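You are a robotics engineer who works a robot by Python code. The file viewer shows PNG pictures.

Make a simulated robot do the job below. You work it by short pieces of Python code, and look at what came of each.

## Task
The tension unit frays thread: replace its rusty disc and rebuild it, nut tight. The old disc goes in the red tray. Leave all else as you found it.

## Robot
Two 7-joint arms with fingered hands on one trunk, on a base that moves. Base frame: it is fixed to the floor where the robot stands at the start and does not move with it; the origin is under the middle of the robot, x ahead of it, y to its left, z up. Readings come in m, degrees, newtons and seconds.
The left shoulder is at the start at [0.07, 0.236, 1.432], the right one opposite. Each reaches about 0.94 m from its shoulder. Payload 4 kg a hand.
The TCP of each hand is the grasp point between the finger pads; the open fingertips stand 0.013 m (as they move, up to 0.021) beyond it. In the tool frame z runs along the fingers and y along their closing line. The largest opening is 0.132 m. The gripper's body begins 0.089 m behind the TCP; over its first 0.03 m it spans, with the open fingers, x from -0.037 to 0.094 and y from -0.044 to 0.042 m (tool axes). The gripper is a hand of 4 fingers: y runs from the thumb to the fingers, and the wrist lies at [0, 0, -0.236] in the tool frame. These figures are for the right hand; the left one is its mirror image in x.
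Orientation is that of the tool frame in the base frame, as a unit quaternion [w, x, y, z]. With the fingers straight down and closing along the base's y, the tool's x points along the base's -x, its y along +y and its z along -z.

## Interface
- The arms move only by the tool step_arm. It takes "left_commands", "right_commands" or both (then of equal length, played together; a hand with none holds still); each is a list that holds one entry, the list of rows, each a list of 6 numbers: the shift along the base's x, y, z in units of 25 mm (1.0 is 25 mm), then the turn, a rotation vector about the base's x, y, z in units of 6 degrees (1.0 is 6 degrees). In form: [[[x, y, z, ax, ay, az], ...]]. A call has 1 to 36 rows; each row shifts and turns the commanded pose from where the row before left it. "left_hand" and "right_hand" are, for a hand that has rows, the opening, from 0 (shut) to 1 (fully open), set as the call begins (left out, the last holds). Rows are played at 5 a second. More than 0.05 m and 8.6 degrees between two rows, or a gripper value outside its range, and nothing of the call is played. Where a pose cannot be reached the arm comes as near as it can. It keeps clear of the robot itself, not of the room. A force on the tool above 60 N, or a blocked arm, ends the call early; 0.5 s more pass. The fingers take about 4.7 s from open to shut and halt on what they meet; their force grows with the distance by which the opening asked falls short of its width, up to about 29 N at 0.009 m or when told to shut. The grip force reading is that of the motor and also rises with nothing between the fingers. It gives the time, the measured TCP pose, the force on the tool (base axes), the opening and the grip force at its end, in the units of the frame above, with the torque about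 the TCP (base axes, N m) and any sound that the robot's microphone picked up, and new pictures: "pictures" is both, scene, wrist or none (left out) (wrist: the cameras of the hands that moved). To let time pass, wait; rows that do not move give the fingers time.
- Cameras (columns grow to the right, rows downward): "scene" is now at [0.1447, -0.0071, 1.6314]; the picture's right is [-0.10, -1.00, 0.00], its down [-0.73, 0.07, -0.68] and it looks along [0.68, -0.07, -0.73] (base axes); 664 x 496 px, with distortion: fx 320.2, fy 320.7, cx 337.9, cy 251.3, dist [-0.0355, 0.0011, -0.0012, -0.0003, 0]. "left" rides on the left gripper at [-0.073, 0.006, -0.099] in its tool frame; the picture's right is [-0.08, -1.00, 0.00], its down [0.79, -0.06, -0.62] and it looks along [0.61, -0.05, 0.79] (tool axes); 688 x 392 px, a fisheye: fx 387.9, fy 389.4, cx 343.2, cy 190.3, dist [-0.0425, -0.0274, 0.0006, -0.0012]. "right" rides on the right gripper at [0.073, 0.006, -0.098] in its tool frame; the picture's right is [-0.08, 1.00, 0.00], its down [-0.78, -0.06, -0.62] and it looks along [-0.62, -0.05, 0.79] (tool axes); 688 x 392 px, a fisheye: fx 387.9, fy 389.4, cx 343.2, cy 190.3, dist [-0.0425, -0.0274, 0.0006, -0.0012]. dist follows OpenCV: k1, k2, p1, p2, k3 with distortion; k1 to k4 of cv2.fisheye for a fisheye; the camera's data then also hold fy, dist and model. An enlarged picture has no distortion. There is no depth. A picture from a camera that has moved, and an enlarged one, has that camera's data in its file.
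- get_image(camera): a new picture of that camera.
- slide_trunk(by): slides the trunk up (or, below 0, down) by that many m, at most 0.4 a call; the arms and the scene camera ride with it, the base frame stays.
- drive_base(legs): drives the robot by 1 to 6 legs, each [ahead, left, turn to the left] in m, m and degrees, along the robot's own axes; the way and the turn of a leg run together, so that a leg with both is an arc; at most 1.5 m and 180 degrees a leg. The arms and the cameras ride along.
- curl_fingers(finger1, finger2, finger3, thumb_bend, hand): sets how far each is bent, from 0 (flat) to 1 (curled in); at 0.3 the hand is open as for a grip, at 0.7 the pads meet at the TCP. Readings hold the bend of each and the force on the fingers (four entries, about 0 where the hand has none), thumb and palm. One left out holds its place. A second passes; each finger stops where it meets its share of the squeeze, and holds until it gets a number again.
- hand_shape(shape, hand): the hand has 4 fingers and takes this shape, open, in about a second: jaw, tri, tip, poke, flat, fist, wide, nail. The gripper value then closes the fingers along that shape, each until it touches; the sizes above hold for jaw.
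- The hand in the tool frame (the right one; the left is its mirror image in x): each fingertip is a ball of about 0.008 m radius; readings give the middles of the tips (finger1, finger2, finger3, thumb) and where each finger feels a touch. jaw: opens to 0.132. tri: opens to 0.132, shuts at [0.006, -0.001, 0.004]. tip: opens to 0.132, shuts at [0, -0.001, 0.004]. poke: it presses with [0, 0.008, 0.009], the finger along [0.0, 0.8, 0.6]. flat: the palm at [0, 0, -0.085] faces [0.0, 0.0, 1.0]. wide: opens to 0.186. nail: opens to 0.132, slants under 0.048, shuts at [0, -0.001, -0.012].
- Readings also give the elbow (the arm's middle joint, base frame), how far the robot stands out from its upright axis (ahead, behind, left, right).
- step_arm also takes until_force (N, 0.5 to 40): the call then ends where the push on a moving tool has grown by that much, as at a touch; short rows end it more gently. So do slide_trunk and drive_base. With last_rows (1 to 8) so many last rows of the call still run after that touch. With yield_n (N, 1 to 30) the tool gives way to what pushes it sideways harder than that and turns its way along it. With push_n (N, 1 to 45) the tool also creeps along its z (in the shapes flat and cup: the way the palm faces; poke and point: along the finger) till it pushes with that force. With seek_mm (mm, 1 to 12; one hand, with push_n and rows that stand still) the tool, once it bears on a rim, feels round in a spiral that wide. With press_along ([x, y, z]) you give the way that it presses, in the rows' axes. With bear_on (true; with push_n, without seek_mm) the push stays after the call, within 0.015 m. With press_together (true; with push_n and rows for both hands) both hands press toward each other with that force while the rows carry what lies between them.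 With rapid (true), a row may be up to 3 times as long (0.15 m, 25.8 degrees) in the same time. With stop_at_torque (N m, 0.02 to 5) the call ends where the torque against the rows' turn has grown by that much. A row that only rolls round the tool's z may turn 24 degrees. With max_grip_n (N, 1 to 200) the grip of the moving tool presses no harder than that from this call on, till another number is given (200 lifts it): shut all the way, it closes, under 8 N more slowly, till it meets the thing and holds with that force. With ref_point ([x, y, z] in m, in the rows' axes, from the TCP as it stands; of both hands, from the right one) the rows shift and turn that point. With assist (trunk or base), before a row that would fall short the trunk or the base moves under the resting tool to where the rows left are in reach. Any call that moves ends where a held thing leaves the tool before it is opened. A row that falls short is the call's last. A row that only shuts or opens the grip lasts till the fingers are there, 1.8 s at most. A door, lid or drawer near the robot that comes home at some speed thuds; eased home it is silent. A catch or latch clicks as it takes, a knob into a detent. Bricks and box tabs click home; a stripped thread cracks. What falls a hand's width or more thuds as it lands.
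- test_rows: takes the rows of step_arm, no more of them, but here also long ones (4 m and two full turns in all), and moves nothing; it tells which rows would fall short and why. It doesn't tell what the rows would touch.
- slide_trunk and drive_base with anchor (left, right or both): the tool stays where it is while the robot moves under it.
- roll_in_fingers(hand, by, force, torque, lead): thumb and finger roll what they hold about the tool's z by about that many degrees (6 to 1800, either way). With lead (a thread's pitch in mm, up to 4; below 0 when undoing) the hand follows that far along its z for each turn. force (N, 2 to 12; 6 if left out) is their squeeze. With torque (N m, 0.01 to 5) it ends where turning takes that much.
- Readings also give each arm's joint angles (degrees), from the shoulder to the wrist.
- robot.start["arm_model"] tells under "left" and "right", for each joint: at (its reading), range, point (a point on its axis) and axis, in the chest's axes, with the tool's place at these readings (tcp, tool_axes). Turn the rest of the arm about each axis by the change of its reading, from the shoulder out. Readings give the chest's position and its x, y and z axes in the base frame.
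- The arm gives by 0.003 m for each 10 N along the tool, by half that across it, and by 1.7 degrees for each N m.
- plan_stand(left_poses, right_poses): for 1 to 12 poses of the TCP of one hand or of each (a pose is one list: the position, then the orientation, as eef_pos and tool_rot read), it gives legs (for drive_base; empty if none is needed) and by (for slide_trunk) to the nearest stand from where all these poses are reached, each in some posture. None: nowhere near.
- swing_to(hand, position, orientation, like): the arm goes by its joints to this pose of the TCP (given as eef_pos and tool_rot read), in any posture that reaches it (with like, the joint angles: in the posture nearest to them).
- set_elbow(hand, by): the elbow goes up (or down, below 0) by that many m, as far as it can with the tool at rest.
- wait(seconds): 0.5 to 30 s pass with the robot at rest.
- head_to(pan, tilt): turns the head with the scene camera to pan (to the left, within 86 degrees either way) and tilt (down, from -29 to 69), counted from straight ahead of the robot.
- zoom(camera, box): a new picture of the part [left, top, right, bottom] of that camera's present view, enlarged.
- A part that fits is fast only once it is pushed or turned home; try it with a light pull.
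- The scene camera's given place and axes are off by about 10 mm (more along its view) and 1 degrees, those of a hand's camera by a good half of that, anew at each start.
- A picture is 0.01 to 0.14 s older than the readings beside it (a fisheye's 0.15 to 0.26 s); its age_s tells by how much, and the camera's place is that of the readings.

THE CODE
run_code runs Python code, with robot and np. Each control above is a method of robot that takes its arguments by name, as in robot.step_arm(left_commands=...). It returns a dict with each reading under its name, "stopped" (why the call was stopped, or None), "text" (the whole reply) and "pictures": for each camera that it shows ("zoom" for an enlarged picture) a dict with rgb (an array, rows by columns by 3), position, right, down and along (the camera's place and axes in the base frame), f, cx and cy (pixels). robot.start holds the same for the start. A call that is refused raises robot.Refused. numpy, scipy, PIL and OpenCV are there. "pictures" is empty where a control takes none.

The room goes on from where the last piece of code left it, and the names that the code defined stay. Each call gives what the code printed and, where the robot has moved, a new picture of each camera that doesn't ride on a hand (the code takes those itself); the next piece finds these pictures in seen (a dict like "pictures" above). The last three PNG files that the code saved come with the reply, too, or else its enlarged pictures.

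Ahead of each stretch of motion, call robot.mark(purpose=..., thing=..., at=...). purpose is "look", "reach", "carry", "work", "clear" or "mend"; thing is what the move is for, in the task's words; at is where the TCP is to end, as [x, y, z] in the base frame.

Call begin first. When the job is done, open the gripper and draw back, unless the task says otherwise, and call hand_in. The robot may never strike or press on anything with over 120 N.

Request:
begin()

```text
The code runs in /workdir/runs/start0.
time: 0.0
left_eef_pos: [0.4252, 0.2338, 1.0615]
left_tool_rot: [0.0, 0.0, 1.0, 0.0]
left_wrist_force: [0.5, -0.3, 0.1]
left_wrist_torque: [0.0, 0.01, 0.02]
left_opening: 0.1318
left_grip_force: 0.1
left_shape: jaw
left_bend: [0.3, 0.3, 0.3, 0.3]
left_finger forces: [0.0, 0.0, 0.0, 0.0, 0.0, 0.1]
left_fingertips: [[-0.0227, 0.0733, 0.0052], [-0.0004, 0.0741, 0.0055], [0.0238, 0.074, 0.0053], [-0.0002, -0.0761, 0.0035]]
left_joint angles: [90.0, 51.1, -101.0, 122.0, -80.6, -5.9, -109.6]
left_elbow: [0.3109, 0.4892, 1.4267]
right_eef_pos: [0.4797, -0.0702, 0.974]
right_tool_rot: [-0.001, 0.001, 1.0, -0.001]
right_wrist_force: [0.6, 0.2, 0.4]
right_wrist_torque: [-0.01, 0.0, -0.01]
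right_opening: 0.132
right_grip_force: 0.0
right_shape: jaw
right_bend: [0.3, 0.3, 0.3, 0.3]
right_finger forces: [0.0, 0.1, 0.0, 0.1, 0.1, 0.0]
right_fingertips: [[0.0237, 0.0739, 0.0052], [-0.0002, 0.074, 0.0048], [-0.0242, 0.0741, 0.005], [-0.0004, -0.0744, 0.0049]]
right_joint angles: [9.5, -6.6, -18.1, 102.5, -8.1, -113.7, -63.6]
right_elbow: [0.1539, -0.1861, 1.0956]
trunk travel left (down, up): [-0.911, 0.029]
robot x, y, heading: [0.0005, -0.0012, -0.0]
stands out: [0.532, 0.288, 0.56, 0.298]
chest position: [0.0041, 0.001, 1.4309]
chest axes: [[1.0, 0.0, -0.003], [0.0, 1.0, -0.0011], [0.003, 0.0011, 1.0]]
head pan, tilt: [-5.7, 46.7]
at 0 s; pictures: scene
```

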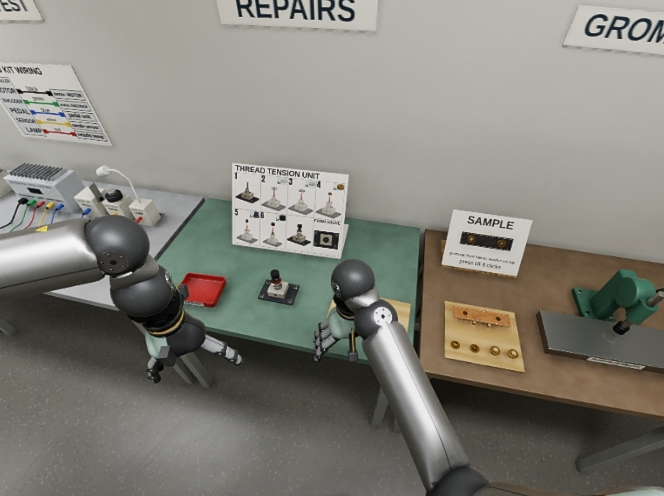

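```python
from PIL import Image
def sv(p,name):
    Image.fromarray(np.asarray(p['rgb']).astype('uint8')).save(name)
r=robot.zoom(camera='scene',box=[225,155,355,265]); sv(r['pictures']['zoom'],'a.png')
print(r['text'])
r=robot.zoom(camera='scene',box=[245,255,315,315]); sv(r['pictures']['zoom'],'b.png')
r=robot.zoom(camera='scene',box=[160,220,430,400]); sv(r['pictures']['zoom'],'c.png')
print(robot.start.keys())
```

```text
4.51 times; it has an f, cx and cy of its own
dict_keys(['stopped', 'text', 'time', 'left_eef_pos', 'left_tool_rot', 'left_wrist_force', 'left_wrist_torque', 'left_opening', 'left_grip_force', 'left_shape', 'left_bend', 'left_finger forces', 'left_fingertips', 'left_joint angles', 'left_elbow', 'right_eef_pos', 'right_tool_rot', 'right_wrist_force', 'right_wrist_torque', 'right_opening', 'right_grip_force', 'right_shape', 'right_bend', 'right_finger forces', 'right_fingertips', 'right_joint angles', 'right_elbow', 'trunk travel left (down, up)', 'robot x, y, heading', 'stands out', 'chest position', 'chest axes', 'head pan, tilt', 'pictures', 'arm_model'])
at 0 s; pictures: a.png, b.png, c.png
```

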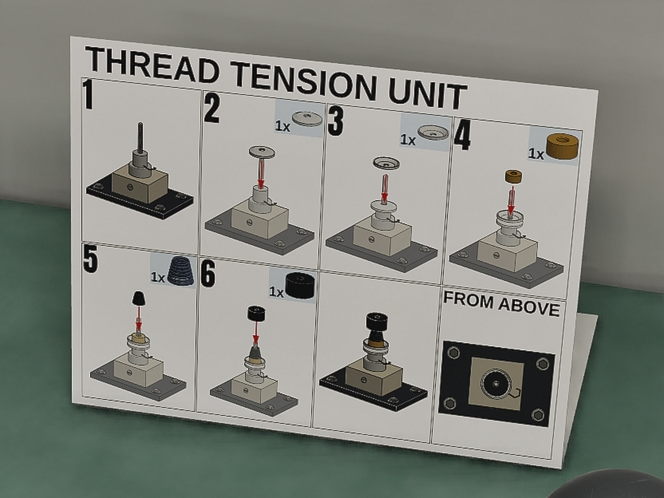

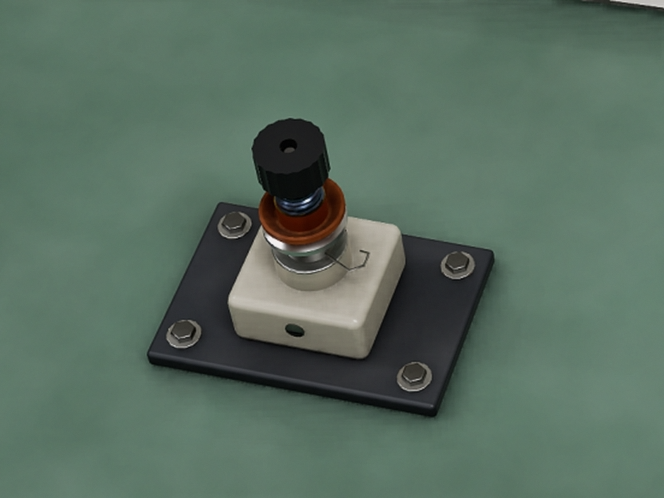

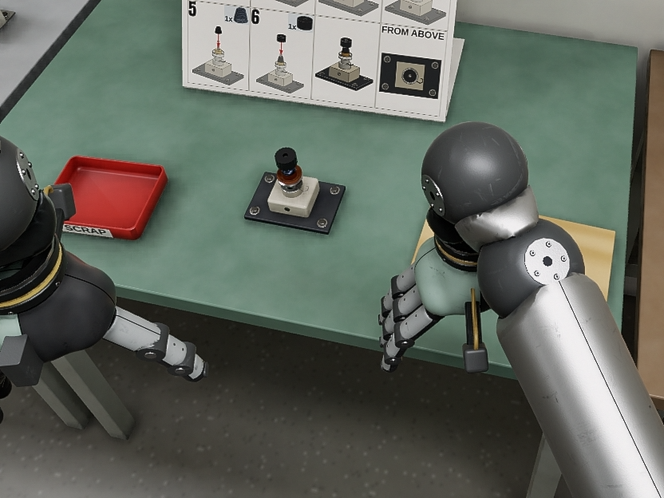

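```python
r=robot.zoom(camera='scene',box=[258,168,322,218]); sv(r['pictures']['zoom'],'a.png')
r=robot.zoom(camera='scene',box=[230,202,315,254]); sv(r['pictures']['zoom'],'b.png')
pr=robot.get_image(camera='right')['pictures']['right']; pl=robot.get_image(camera='left')['pictures']['left']
Image.fromarray(np.vstack([pr['rgb'],pl['rgb']]).astype('uint8')).save('c.png')
print({k:v for k,v in pr.items() if k!='rgb'})
print({k:v for k,v in robot.start['pictures']['scene'].items() if k!='rgb'})
print(robot.start['arm_model'])
```

```text
{'position': array([ 0.4069, -0.0625,  1.0714]), 'right': array([7.860e-02, 9.969e-01, 5.000e-04]), 'down': array([ 0.786 , -0.0623,  0.615 ]), 'along': array([ 0.6132, -0.0479, -0.7885]), 'f': 387.9, 'cx': 343.2, 'cy': 190.3, 'fy': 389.4, 'dist': array([-0.0425, -0.0274,  0.0006, -0.0012]), 'model': 'fisheye', 'age_s': 0.183}
{'position': array([ 0.1447, -0.0071,  1.6314]), 'right': array([-0.0986, -0.9951,  0.0014]), 'down': array([-0.7264,  0.071 , -0.6836]), 'along': array([ 0.6802, -0.0684, -0.7298]), 'f': 320.2, 'cx': 337.9, 'cy': 251.3, 'fy': 320.7, 'dist': array([-0.0355,  0.0011, -0.0012, -0.0003,  0.    ]), 'model': 'radial', 'age_s': 0.116}
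{'left': {'at': [89.98, 51.12, -100.99, 121.99, -80.63, -5.93, -109.57], 'range': [[-66.0, 170.0], [-23.0, 147.0], [-147.0, 147.0], [2.0, 144.0], [-84.0, 84.0], [-115.0, 115.0], [-172.0, 172.0]], 'point': [[0.0657, 0.1607, 0.0007], [0.0657, 0.2339, 0.0007], [0.1311, 0.315, 0.001], [0.3077, 0.485, -0.0043], [0.4257, 0.2336, -0.0528], [0.4185, 0.231, -0.1309], [0.4187, 0.2311, -0.1859]], 'axis': [[0.0, -1.0, -0.0011], [-0.0027, -0.0011, 1.0], [-0.6277, -0.7785, -0.0025], [-0.1458, 0.1208, -0.9819], [-0.9375, -0.3339, 0.0981], [-0.3356, 0.942, -0.0002], [-0.005, -0.0016, 1.0]], 'slides': [False, False, False, False, False, False, False], 'tcp': [0.4196, 0.2313, -0.3672], 'tool_axes': [[-1.0, -0.0007, -0.005], [-0.0007, 1.0, 0.0016], [0.005, 0.0016, -1.0]]}, 'right': {'at': [9.49, -6.57, -18.12, 102.54, -8.07, -113.72, -63.62], 'range': [[-66.0, 170.0], [-23.0, 147.0], [-147.0, 147.0], [2.0, 144.0], [-84.0, 84.0], [-115.0, 115.0], [-172.0, 172.0]], 'point': [[0.0657, -0.1639, 0.0003], [0.0657, -0.2371, 0.0002], [0.0831, -0.2251, -0.1018], [0.1528, -0.1873, -0.3338], [0.4087, -0.1042, -0.2496], [0.473, -0.0723, -0.2177], [0.4732, -0.0723, -0.2727]], 'axis': [[0.0, -1.0, -0.0011], [-0.9858, 0.0002, -0.1678], [0.1667, 0.1155, -0.9792], [0.3249, -0.9441, -0.0561], [0.3649, 0.1798, -0.9135], [0.4442, -0.8959, 0.0011], [0.0049, 0.0013, -1.0]], 'slides': [False, False, False, False, False, False, False], 'tcp': [0.4741, -0.072, -0.454], 'tool_axes': [[-1.0, 0.0001, -0.0049], [0.0001, 1.0, 0.0013], [0.0049, 0.0013, -1.0]]}}
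at 0 s; pictures: a.png, b.png, c.png
```

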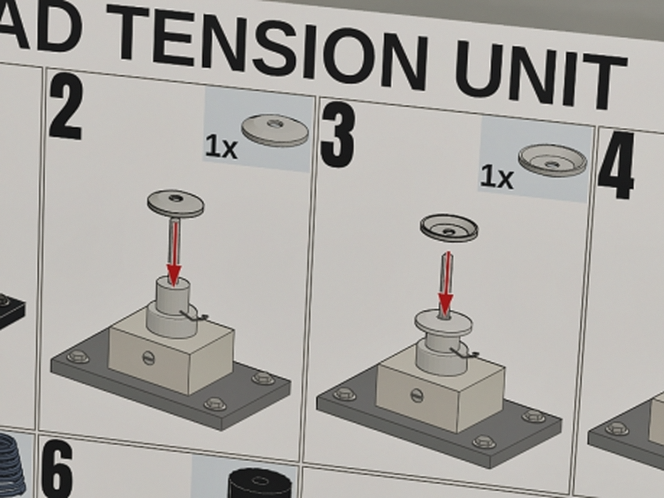

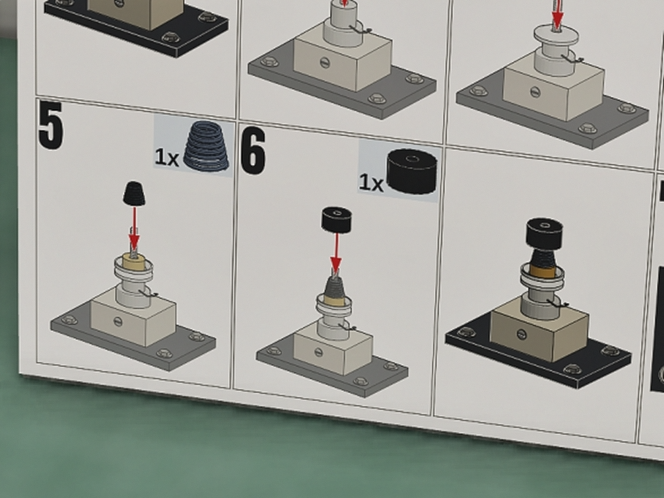

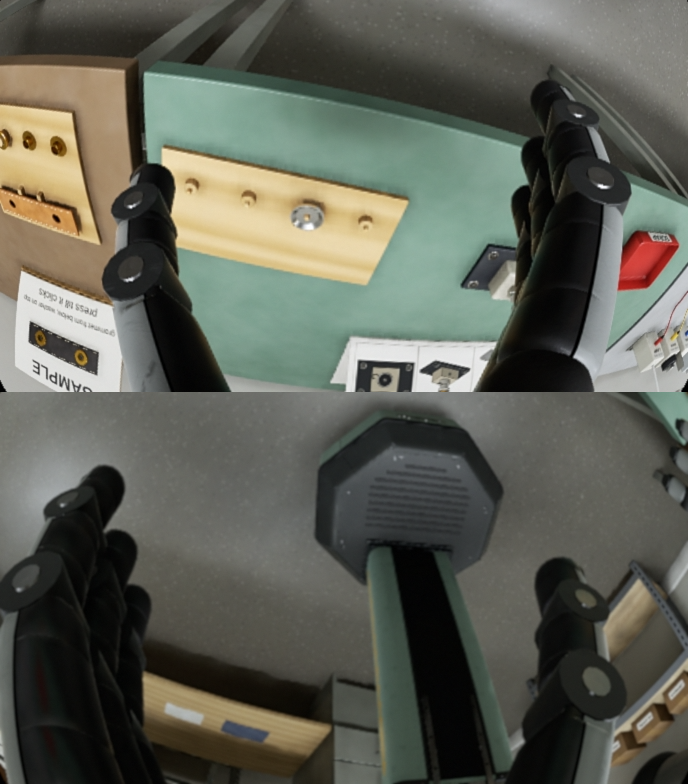

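```python
Z={}
def zoom(cam,box,name):
    r=robot.zoom(camera=cam,box=box); p=r['pictures']['zoom']; Z[name]=p; sv(p,name+'.png'); return p
p=zoom('right',[150,130,420,300],'r0board'); print(p['rgb'].shape,{k:v for k,v in p.items() if k!='rgb'})
p=zoom('right',[270,190,385,255],'r0disc')
p=zoom('right',[440,230,555,310],'r0unit')
```

```text
(688, 688, 3) {'position': array([ 0.4069, -0.0625,  1.0714]), 'right': array([7.860e-02, 9.969e-01, 5.000e-04]), 'down': array([ 0.786 , -0.0623,  0.615 ]), 'along': array([ 0.6132, -0.0479, -0.7885]), 'f': 881.5, 'cx': 505.1, 'cy': 277.3, 'age_s': 0.183}
at 0 s; pictures: r0board.png, r0disc.png, r0unit.png
```

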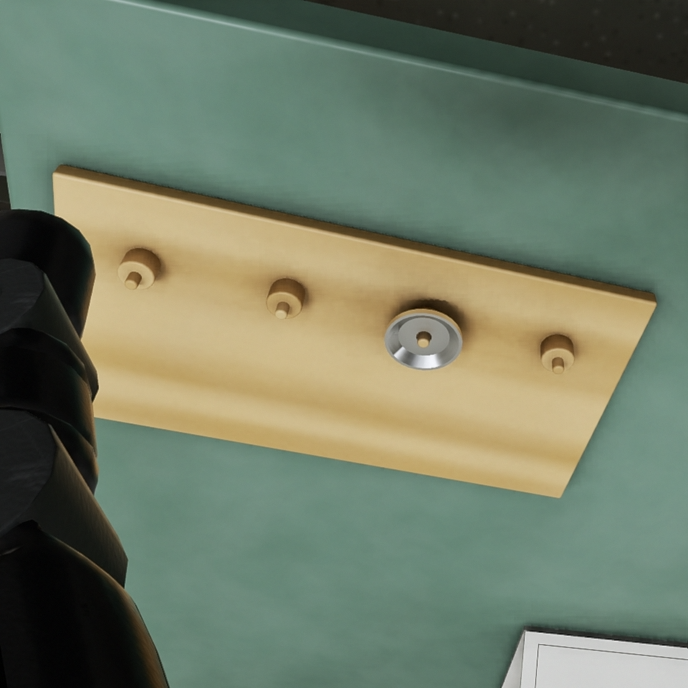

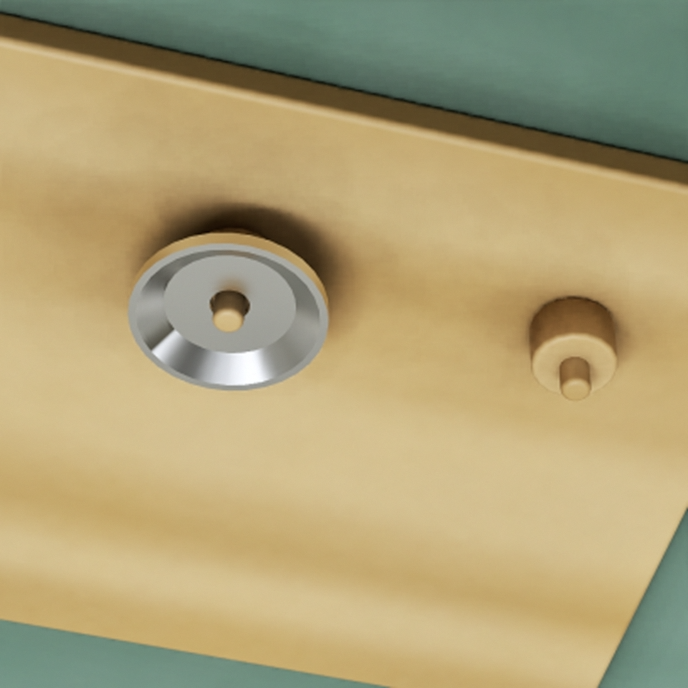

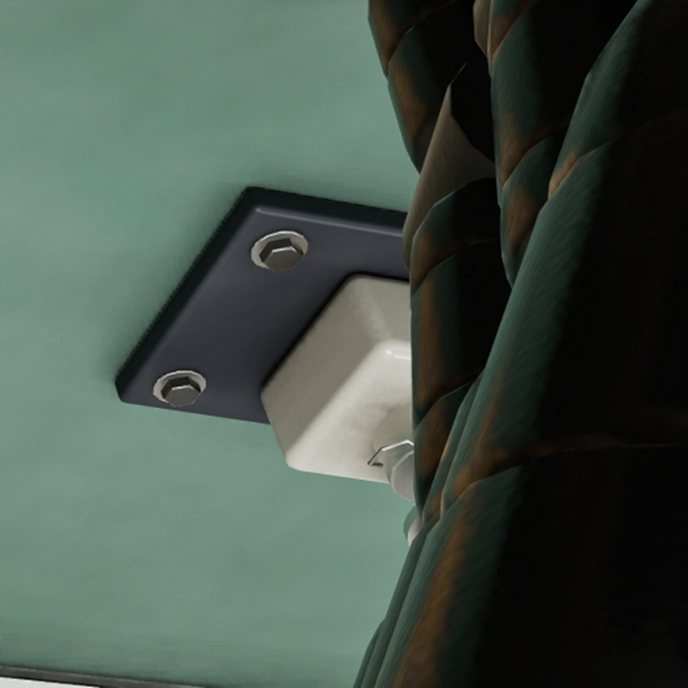

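```python
import cv2
from scipy.spatial.transform import Rotation as Rot
def ray(p,u,v):
    if 'dist' in p and p.get('dist') is not None:
        K=np.array([[p['f'],0,p['cx']],[0,p.get('fy',p['f']),p['cy']],[0,0,1.]])
        pt=np.array([[[u,v]]],float)
        if p['model']=='fisheye': x,y=cv2.fisheye.undistortPoints(pt,K,np.array(p['dist'],float))[0,0]
        else: x,y=cv2.undistortPoints(pt,K,np.array(p['dist'],float))[0,0]
    else: x,y=(u-p['cx'])/p['f'],(v-p['cy'])/p['f']
    d=x*np.array(p['right'])+y*np.array(p['down'])+np.array(p['along'])
    return np.array(p['position']),d/np.linalg.norm(d)
def onz(p,u,v,z):
    o,d=ray(p,u,v); return o+d*(z-o[2])/d[2]
def tri(*rs):
    A=np.zeros((3,3));b=np.zeros(3)
    for o,d in rs:
        M=np.eye(3)-np.outer(d,d);A+=M;b+=M@o
    x=np.linalg.solve(A,b)
    return x,[float(np.linalg.norm(np.cross(x-o,d))) for o,d in rs]
def proj(p,X):
    d=np.array(X)-np.array(p['position']); x,y,z=d@p['right'],d@p['down'],d@p['along']
    return np.array([p['cx']+p['f']*x/z,p['cy']+p['f']*y/z]).T
np.set_printoptions(precision=4,suppress=True,linewidth=150)
p=zoom('scene',[245,255,315,315],'s0unit');print({k:v for k,v in p.items() if k!='rgb'})
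print(tri(ray(p,414,373),ray(Z['r0unit'],281,257)))
print(tri(ray(p,457,261),ray(Z['r0unit'],181,393)))
print(tri(ray(p,436,407),ray(Z['r0unit'],256,208)))
p=zoom('scene',[262,265,292,298],'s0unit2');print({k:v for k,v in p.items() if k!='rgb'})
p=zoom('scene',[160,220,430,400],'s0wide')
```

```text
{'position': array([ 0.1447, -0.0071,  1.6314]), 'right': array([-0.0986, -0.9951,  0.0014]), 'down': array([-0.7264,  0.071 , -0.6836]), 'along': array([ 0.6802, -0.0684, -0.7298]), 'f': 2643.5, 'cx': 811.9, 'cy': -30.4, 'age_s': 0.116}
(array([0.7321, 0.0848, 0.7938]), [0.0010266856835437386, 0.0010266856835436393])
(array([0.7833, 0.0686, 0.7933]), [0.000434025798026909, 0.0004340257980269923])
(array([0.7169, 0.0769, 0.792 ]), [0.0007816979275260192, 0.000781697927526114])
{'position': array([ 0.1447, -0.0071,  1.6314]), 'right': array([-0.0986, -0.9951,  0.0014]), 'down': array([-0.7264,  0.071 , -0.6836]), 'along': array([ 0.6802, -0.0684, -0.7298]), 'f': 4676.9, 'cx': 1223.2, 'cy': -192.9, 'age_s': 0.116}
at 0 s; pictures: s0unit.png, s0unit2.png, s0wide.png
```

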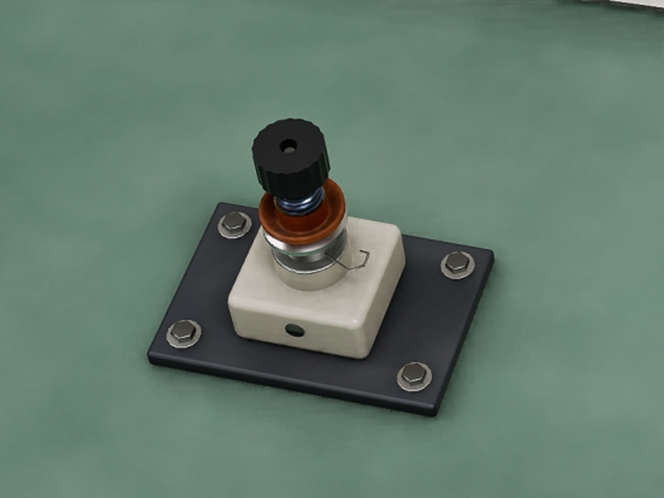

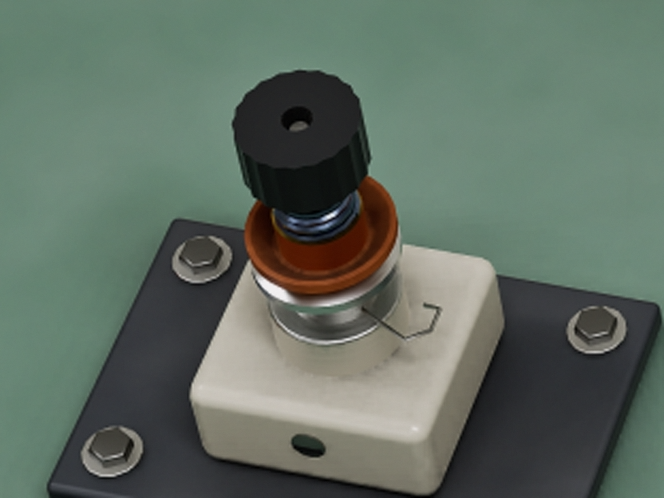

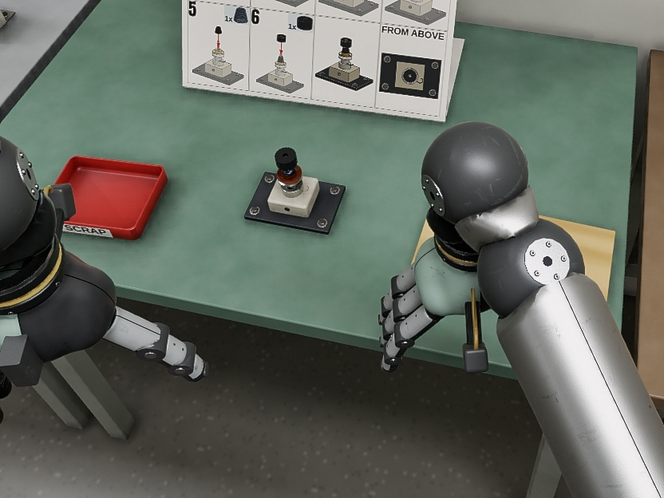

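```python
p=Z['s0unit']
B=np.array([onz(p,u,v,0.7935) for u,v in [(414,373),(457,261),(234,221),(183,330)]]);print(B,B.mean(0))
c=B.mean(0)
p=Z['s0unit2']
for n,(u,v) in dict(nuttop=(297,118),rim=(321,231)).items():
    print(n,tri(ray(p,u,v),(c,np.array([0,0,1.]))))
D=(np.array([c[0],c[1],0.88])-p['position'])@p['along'];print(D, 128*D/p['f'],152*D/p['f'])
p=Z['s0wide']
for n,(u,v) in dict(t1=(72,156),t2=(166,167),t3=(136,230),edge1=(120,287),edge2=(500,365),back=(635,47),card1=(183,87),card2=(445,121),board=(614,231)).items(): print(n,onz(p,u,v,0.79))
p=Z['r0board']
for n,(u,v) in dict(p1=(557,352),p2=(424,335),p3=(285,300),p4=(138,270)).items(): print(n,onz(p,u,v,0.80))
for n,(u,v) in dict(c1=(656,301),c2=(561,497),c3=(54,173),e1=(135,0),e2=(687,118)).items(): print(n,onz(p,u,v,0.79))
```

```text
[[0.7314 0.0855 0.7935]
 [0.7829 0.0689 0.7935]
 [0.8114 0.1572 0.7935]
 [0.76   0.1741 0.7935]] [0.7714 0.1214 0.7935]
nuttop (array([0.7714, 0.1213, 0.8853]), [8.965874333033565e-05, 8.965874333032645e-05])
rim (array([0.7714, 0.1215, 0.8477]), [5.876490307637291e-05, 5.876490307642056e-05])
0.9658786723307408 0.026434704624502304 0.03139121174159649
t1 [0.8788 0.4344 0.79  ]
t2 [0.846  0.3008 0.79  ]
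t3 [0.7443 0.3247 0.79  ]
edge1 [0.662  0.3303 0.79  ]
edge2 [ 0.5187 -0.1154  0.79  ]
back [ 1.0218 -0.4113  0.79  ]
card1 [1.0011 0.2969 0.79  ]
card2 [ 0.8934 -0.0921  0.79  ]
board [ 0.6825 -0.2894  0.79  ]
p1 [ 0.6592 -0.0605  0.8   ]
p2 [ 0.6453 -0.1146  0.8   ]
p3 [ 0.6225 -0.1673  0.8   ]
p4 [ 0.6031 -0.2206  0.8   ]
c1 [ 0.6431 -0.0184  0.79  ]
c2 [ 0.7676 -0.0626  0.79  ]
c3 [ 0.5637 -0.2424  0.79  ]
e1 [ 0.5023 -0.1905  0.79  ]
e2 [ 0.5594 -0.0096  0.79  ]
at 0 s; pictures: none, as the robot has not moved
```

```python
robot.mark(purpose='reach',thing='nut of the tension unit',at=[0.767,0.08,0.974])
r=robot.drive_base(legs=[[0.283,0.344,-18]]);print(r['text']);last=r
pr=robot.get_image(camera='right')['pictures']['right']; pl=robot.get_image(camera='left')['pictures']['left']
Image.fromarray(np.vstack([pr['rgb'],pl['rgb']]).astype('uint8')).save('c.png')
```

```text
time: 3.3
left_eef_pos: [0.8086, 0.3787, 1.061]
left_tool_rot: [-0.001, 0.159, 0.987, -0.001]
left_wrist_force: [0.4, -0.2, 0.1]
left_wrist_torque: [0.01, 0.05, -0.01]
left_opening: 0.1318
left_grip_force: 0.0
left_shape: jaw
left_bend: [0.3, 0.3, 0.3, 0.3]
left_finger forces: [0.0, 0.0, 0.1, 0.0, 0.0, 0.0]
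left_fingertips: [[-0.0227, 0.0733, 0.0052], [-0.0004, 0.0741, 0.0055], [0.0238, 0.074, 0.0053], [-0.0002, -0.0761, 0.0035]]
left_joint angles: [90.0, 51.2, -101.0, 122.0, -80.6, -5.8, -109.6]
left_elbow: [0.7779, 0.6555, 1.4249]
right_eef_pos: [0.7647, 0.0743, 0.9748]
right_tool_rot: [-0.001, 0.16, 0.987, 0.0]
right_wrist_force: [0.3, 0.3, 0.6]
right_wrist_torque: [-0.02, -0.02, -0.03]
right_opening: 0.132
right_grip_force: 0.0
right_shape: jaw
right_bend: [0.3, 0.3, 0.3, 0.3]
right_finger forces: [0.0, 0.0, 0.0, 0.0, 0.1, 0.1]
right_fingertips: [[0.0237, 0.0739, 0.0052], [-0.0002, 0.074, 0.0048], [-0.0242, 0.0741, 0.005], [-0.0004, -0.0744, 0.0049]]
right_joint angles: [9.5, -6.6, -18.2, 102.5, -8.1, -113.8, -63.6]
right_elbow: [0.4201, 0.0656, 1.0956]
trunk travel left (down, up): [-0.911, 0.029]
robot x, y, heading: [0.3299, 0.2896, -18.1]
stands out: [0.533, 0.288, 0.56, 0.297]
chest position: [0.3361, 0.2907, 1.4311]
chest axes: [[0.9491, -0.3149, -0.0033], [0.3149, 0.9491, -0.0014], [0.0035, 0.0003, 1.0]]
head pan, tilt: [-5.7, 46.7]
at 3 s; pictures: scene, c.png
```

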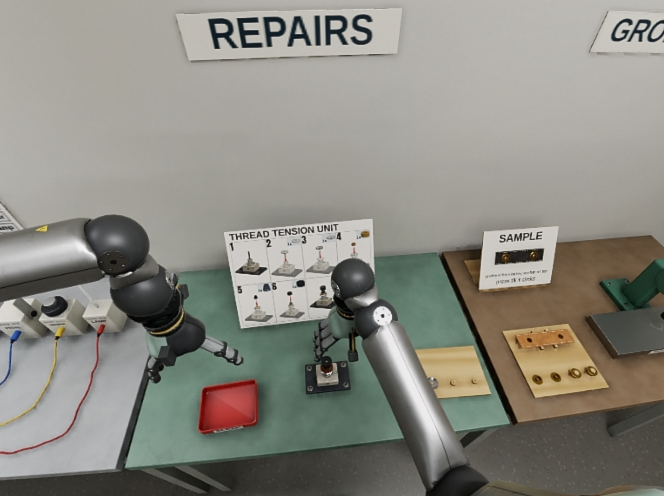

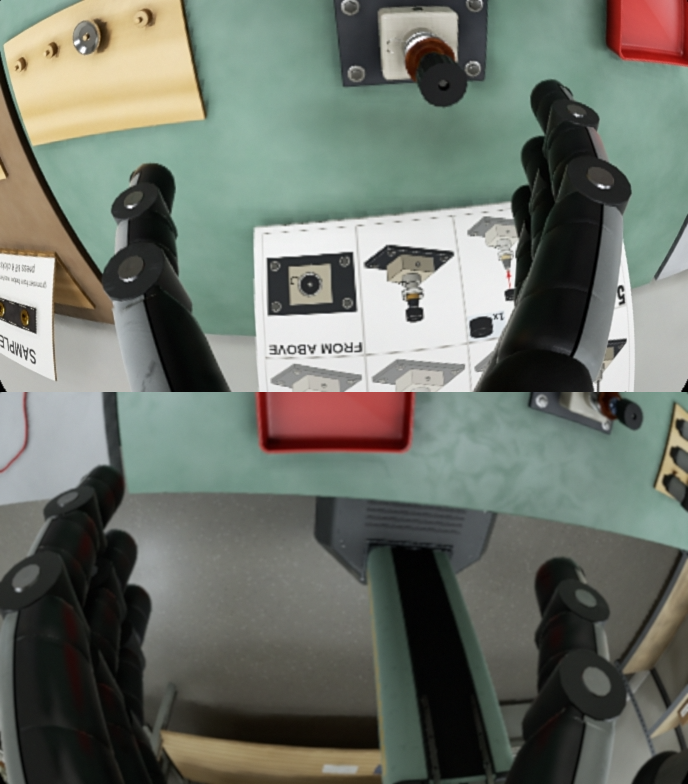

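```python
ST={}
def zoom(cam,box,name):
    r=robot.zoom(camera=cam,box=box); p=r['pictures']['zoom']; Z[name]=p; ST[name]=last; sv(p,name+'.png'); return p
def info(p): print({k:v for k,v in p.items() if k!='rgb'})
info(zoom('right',[330,0,495,115],'r1unit'))
info(zoom('left',[540,0,655,50],'l1unit'))
info(zoom('scene',[300,352,356,396],'s1unit'))
print(last['right_eef_pos'],last['right_tool_rot'])
```

```text
{'position': array([0.6969, 0.1031, 1.0726]), 'right': array([ 0.3865,  0.9223, -0.0038]), 'down': array([ 0.7281, -0.3027,  0.615 ]), 'along': array([ 0.566 , -0.2405, -0.7885]), 'f': 1367.6, 'cx': 51.2, 'cy': 875.4, 'age_s': 0.173}
{'position': array([0.8804, 0.3612, 1.1586]), 'right': array([-0.2382, -0.9712,  0.0018]), 'down': array([-0.7616,  0.1879,  0.6201]), 'along': array([-0.6027,  0.1463, -0.7844]), 'f': 887.1, 'cx': -534.0, 'cy': 904.9, 'age_s': 0.18}
{'position': array([0.4663, 0.239 , 1.6313]), 'right': array([-0.4068, -0.9135,  0.0017]), 'down': array([-0.6673,  0.2959, -0.6835]), 'along': array([ 0.6238, -0.2792, -0.73  ]), 'f': 3562.5, 'cx': 442.8, 'cy': -1124.5, 'age_s': 0.105}
[0.7647, 0.0743, 0.9748] [-0.001, 0.16, 0.987, 0.0]
at 3 s; pictures: r1unit.png, l1unit.png, s1unit.png
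```

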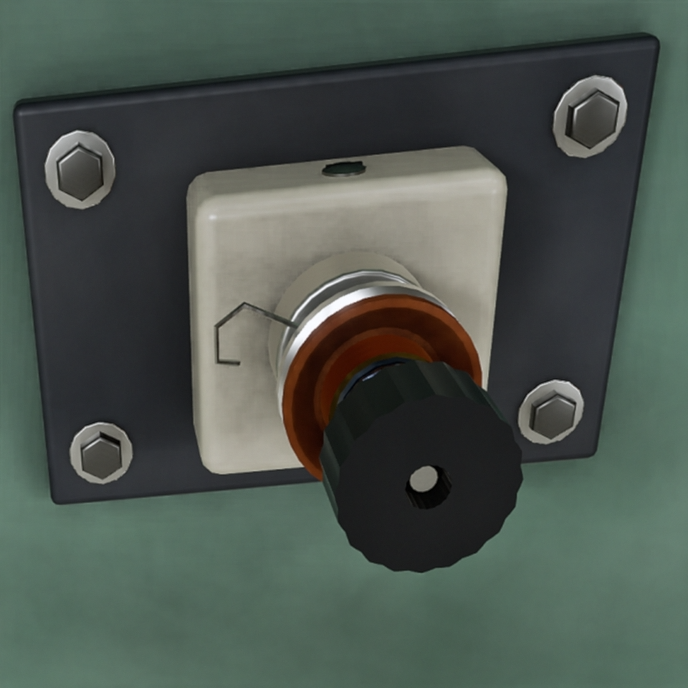

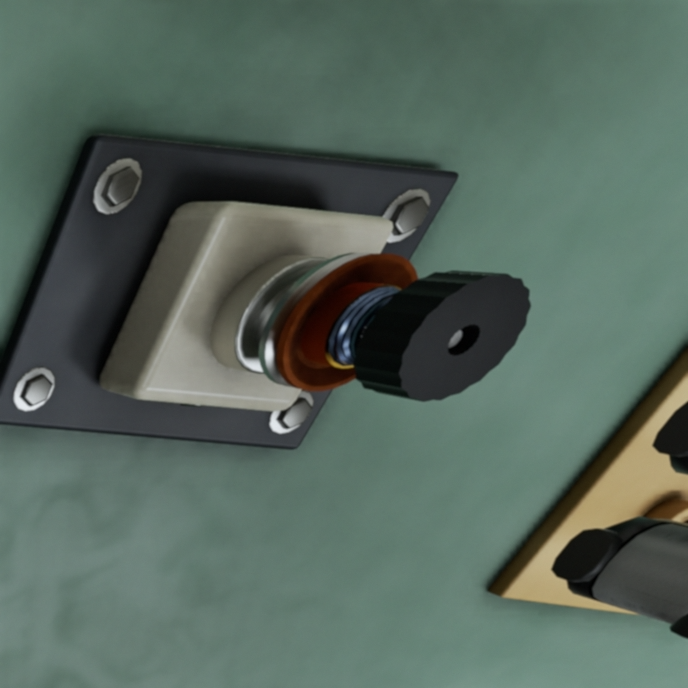

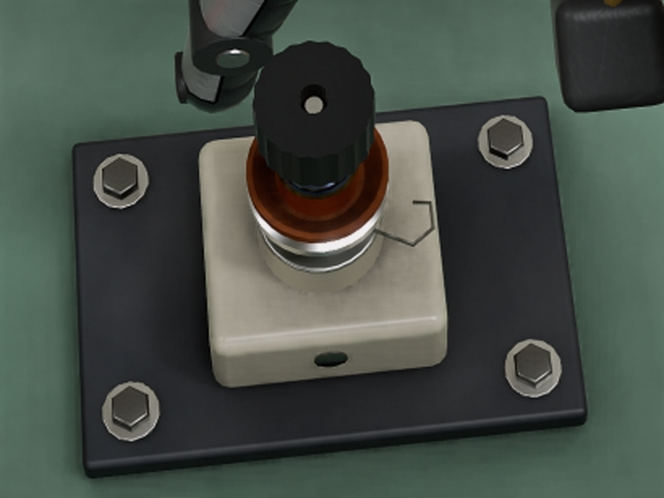

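```python
obs=[ # name, picture, u,v
('bNR','s0unit',414,373),('bFR','s0unit',457,261),('bFL','s0unit',234,221),('bNL','s0unit',183,330),('nut','s0unit2',297,118),
('bNR','r0unit',281,257),('bFR','r0unit',181,393),
('bNR','r1unit',80,174),('bFR','r1unit',101,458),('bFL','r1unit',555,417),('bNL','r1unit',596,119),('nut','r1unit',429,487),
('bNR','l1unit',294,413),('bFR','l1unit',412,216),('bFL','l1unit',124,186),('bNL','l1unit',39,390),('nut','l1unit',463,340),
('bNR','s1unit',533,361),('bFR','s1unit',505,135),('bFL','s1unit',120,175),('bNL','s1unit',130,405),('nut','s1unit',314,99),
]
for n in ['bNR','bFR','bFL','bNL','nut']:
    print(n,tri(*[ray(Z[o[1]],o[2],o[3]) for o in obs if o[0]==n and '1' in o[1]]))
info(zoom('right',[0,0,170,100],'r1board'))
info(zoom('right',[500,70,615,185],'r1f'))
info(zoom('right',[95,140,210,255],'r1t'))
```

```text
bNR (array([0.7473, 0.0867, 0.7937]), [0.0003995749903368683, 0.005577662512895234, 0.005963119731689036])
bFR (array([0.7996, 0.07  , 0.7945]), [0.0008125832598890898, 0.007450467326618347, 0.0066564554402305225])
bFL (array([0.8295, 0.159 , 0.79  ]), [0.0013197995815903158, 0.007091163236366192, 0.005820688685723038])
bNL (array([0.7763, 0.1761, 0.7905]), [0.0005259341777274399, 0.005464349671399333, 0.005005742675748053])
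nut (array([0.7875, 0.1224, 0.8866]), [0.0006306361746987476, 0.007256881802106677, 0.006741501851314641])
{'position': array([0.6969, 0.1031, 1.0726]), 'right': array([ 0.3865,  0.9223, -0.0038]), 'down': array([ 0.7281, -0.3027,  0.615 ]), 'along': array([ 0.566 , -0.2405, -0.7885]), 'f': 364.6, 'cx': 781.9, 'cy': 781.9, 'age_s': 0.173}
{'position': array([0.6969, 0.1031, 1.0726]), 'right': array([ 0.3865,  0.9223, -0.0038]), 'down': array([ 0.7281, -0.3027,  0.615 ]), 'along': array([ 0.566 , -0.2405, -0.7885]), 'f': 1367.6, 'cx': -590.4, 'cy': 635.6, 'age_s': 0.173}
{'position': array([0.6969, 0.1031, 1.0726]), 'right': array([ 0.3865,  0.9223, -0.0038]), 'down': array([ 0.7281, -0.3027,  0.615 ]), 'along': array([ 0.566 , -0.2405, -0.7885]), 'f': 1638.2, 'cx': 1277.0, 'cy': 306.2, 'age_s': 0.173}
at 3 s; pictures: r1board.png, r1f.png, r1t.png
```

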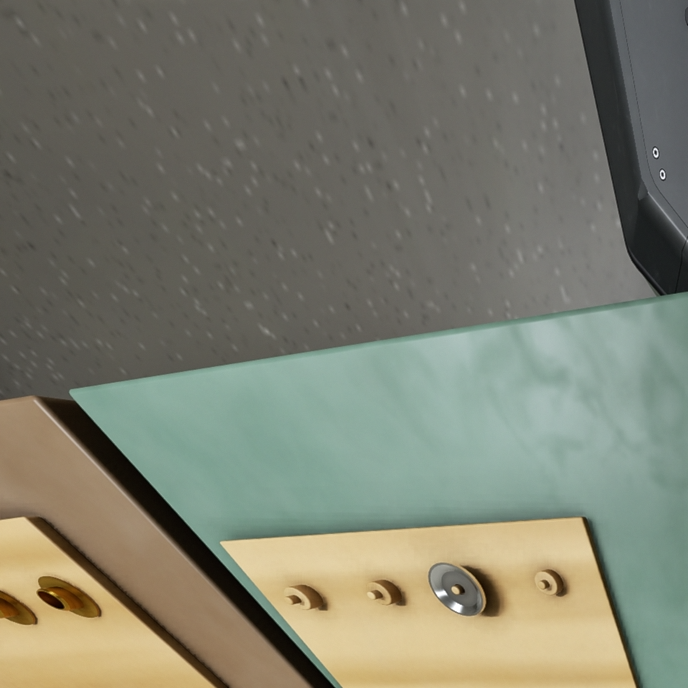

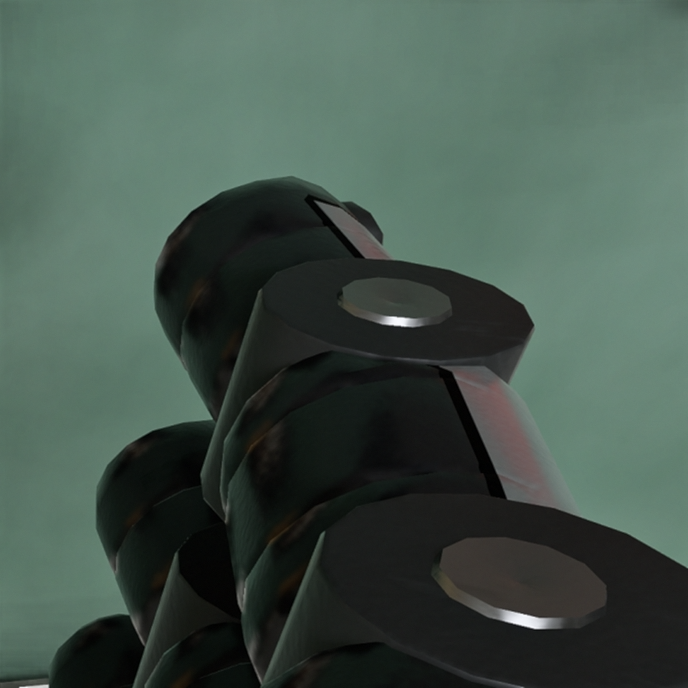

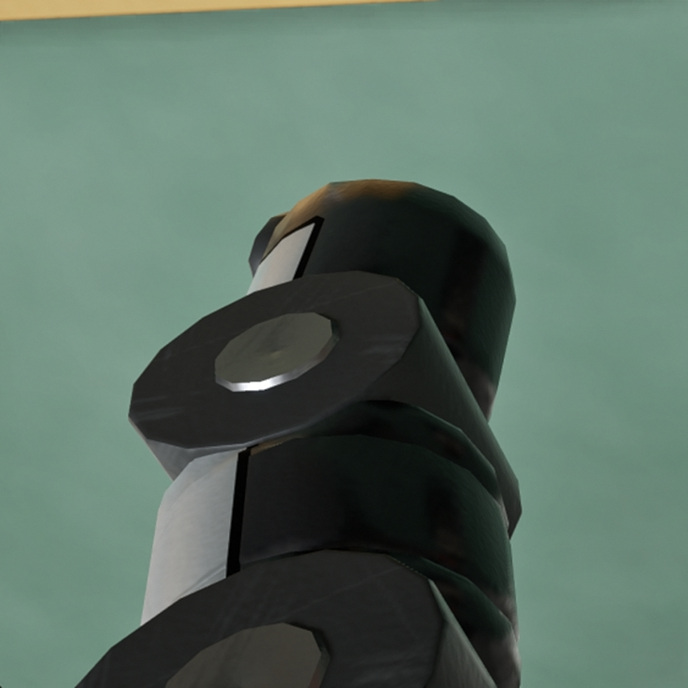

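```python
def Rq(q): return Rot.from_quat([q[1],q[2],q[3],q[0]]).as_matrix()
def pose(r,h='right'): return np.array(r[h+'_eef_pos'],float),Rq(r[h+'_tool_rot'])
def camR(p): return np.array([p['right'],p['down'],p['along']]).T
def sph(p,c,rad,n=80):
    d=c-p['position'];L=np.linalg.norm(d);d=d/L
    a=np.cross(d,[0.3,0.5,0.81]);a/=np.linalg.norm(a);b=np.cross(d,a)
    t=np.linspace(0,2*np.pi,n)[:,None]; rr=rad*L/np.sqrt(L*L-rad*rad)
    return proj(p,c+rr*(np.cos(t)*a+np.sin(t)*b))
def draw(im,pts,col=(255,0,0)):
    cv2.polylines(im,[np.round(np.array(pts)*16).astype(np.int32)],False,col,1,cv2.LINE_AA,4)
T,R=pose(last)
for st,p in [(robot.start,Z['r0unit']),(last,Z['r1f'])]:
    t_,R_=pose(st); print(R_.T@(p['position']-t_)); print(R_.T@camR(p))
ims=[]
for n in ['r1t','r1f']:
    p=Z[n];im=(255*(np.array(p['rgb'])/255.)**0.6).astype('uint8').copy()
    for f in last['right_fingertips']: draw(im,sph(p,T+R@np.array(f),0.008))
    ims.append(im)
Image.fromarray(np.hstack(ims)).save('a.png')
```

```text
[ 0.073   0.0074 -0.0973]
[[-0.0766 -0.7849 -0.6149]
 [ 0.9971 -0.062  -0.0451]
 [-0.0026 -0.6164  0.7874]]
[ 0.0736  0.0059 -0.0977]
[[-0.0753 -0.7852 -0.6145]
 [ 0.9972 -0.0574 -0.0491]
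 [ 0.0033 -0.6165  0.7873]]
at 3 s; pictures: a.png
```

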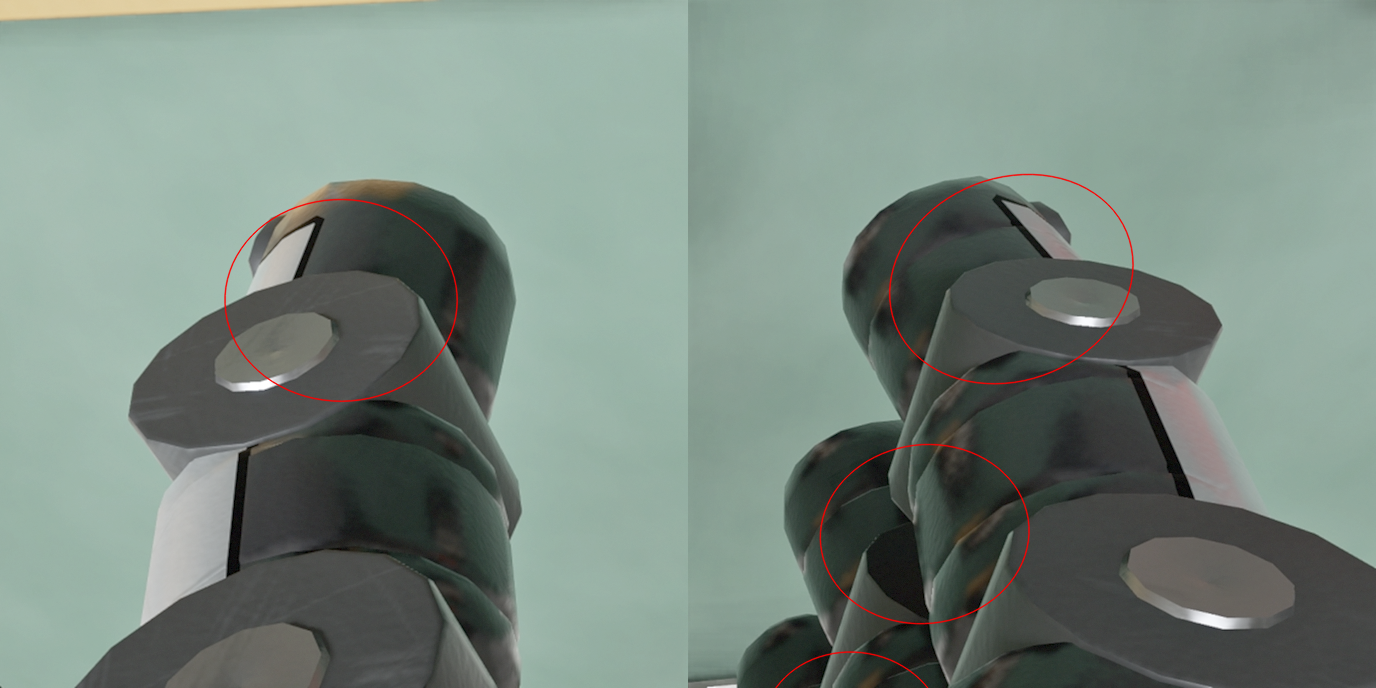

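```python
info(zoom('left',[30,60,145,175],'l1f'))
info(zoom('left',[510,150,625,265],'l1t'))
info(zoom('scene',[410,335,500,405],'s1board'))
```

```text
{'position': array([0.8804, 0.3612, 1.1586]), 'right': array([-0.2382, -0.9712,  0.0018]), 'down': array([-0.7616,  0.1879,  0.6201]), 'along': array([-0.6027,  0.1463, -0.7844]), 'f': 1041.9, 'cx': 1281.8, 'cy': 632.2, 'age_s': 0.18}
{'position': array([0.8804, 0.3612, 1.1586]), 'right': array([-0.2382, -0.9712,  0.0018]), 'down': array([-0.7616,  0.1879,  0.6201]), 'along': array([-0.6027,  0.1463, -0.7844]), 'f': 1399.9, 'cx': -649.4, 'cy': 261.0, 'age_s': 0.18}
{'position': array([0.4663, 0.239 , 1.6313]), 'right': array([-0.4068, -0.9135,  0.0017]), 'down': array([-0.6673,  0.2959, -0.6835]), 'along': array([ 0.6238, -0.2792, -0.73  ]), 'f': 2195.0, 'cx': -483.1, 'cy': -576.0, 'age_s': 0.105}
at 3 s; pictures: l1f.png, l1t.png, s1board.png
```

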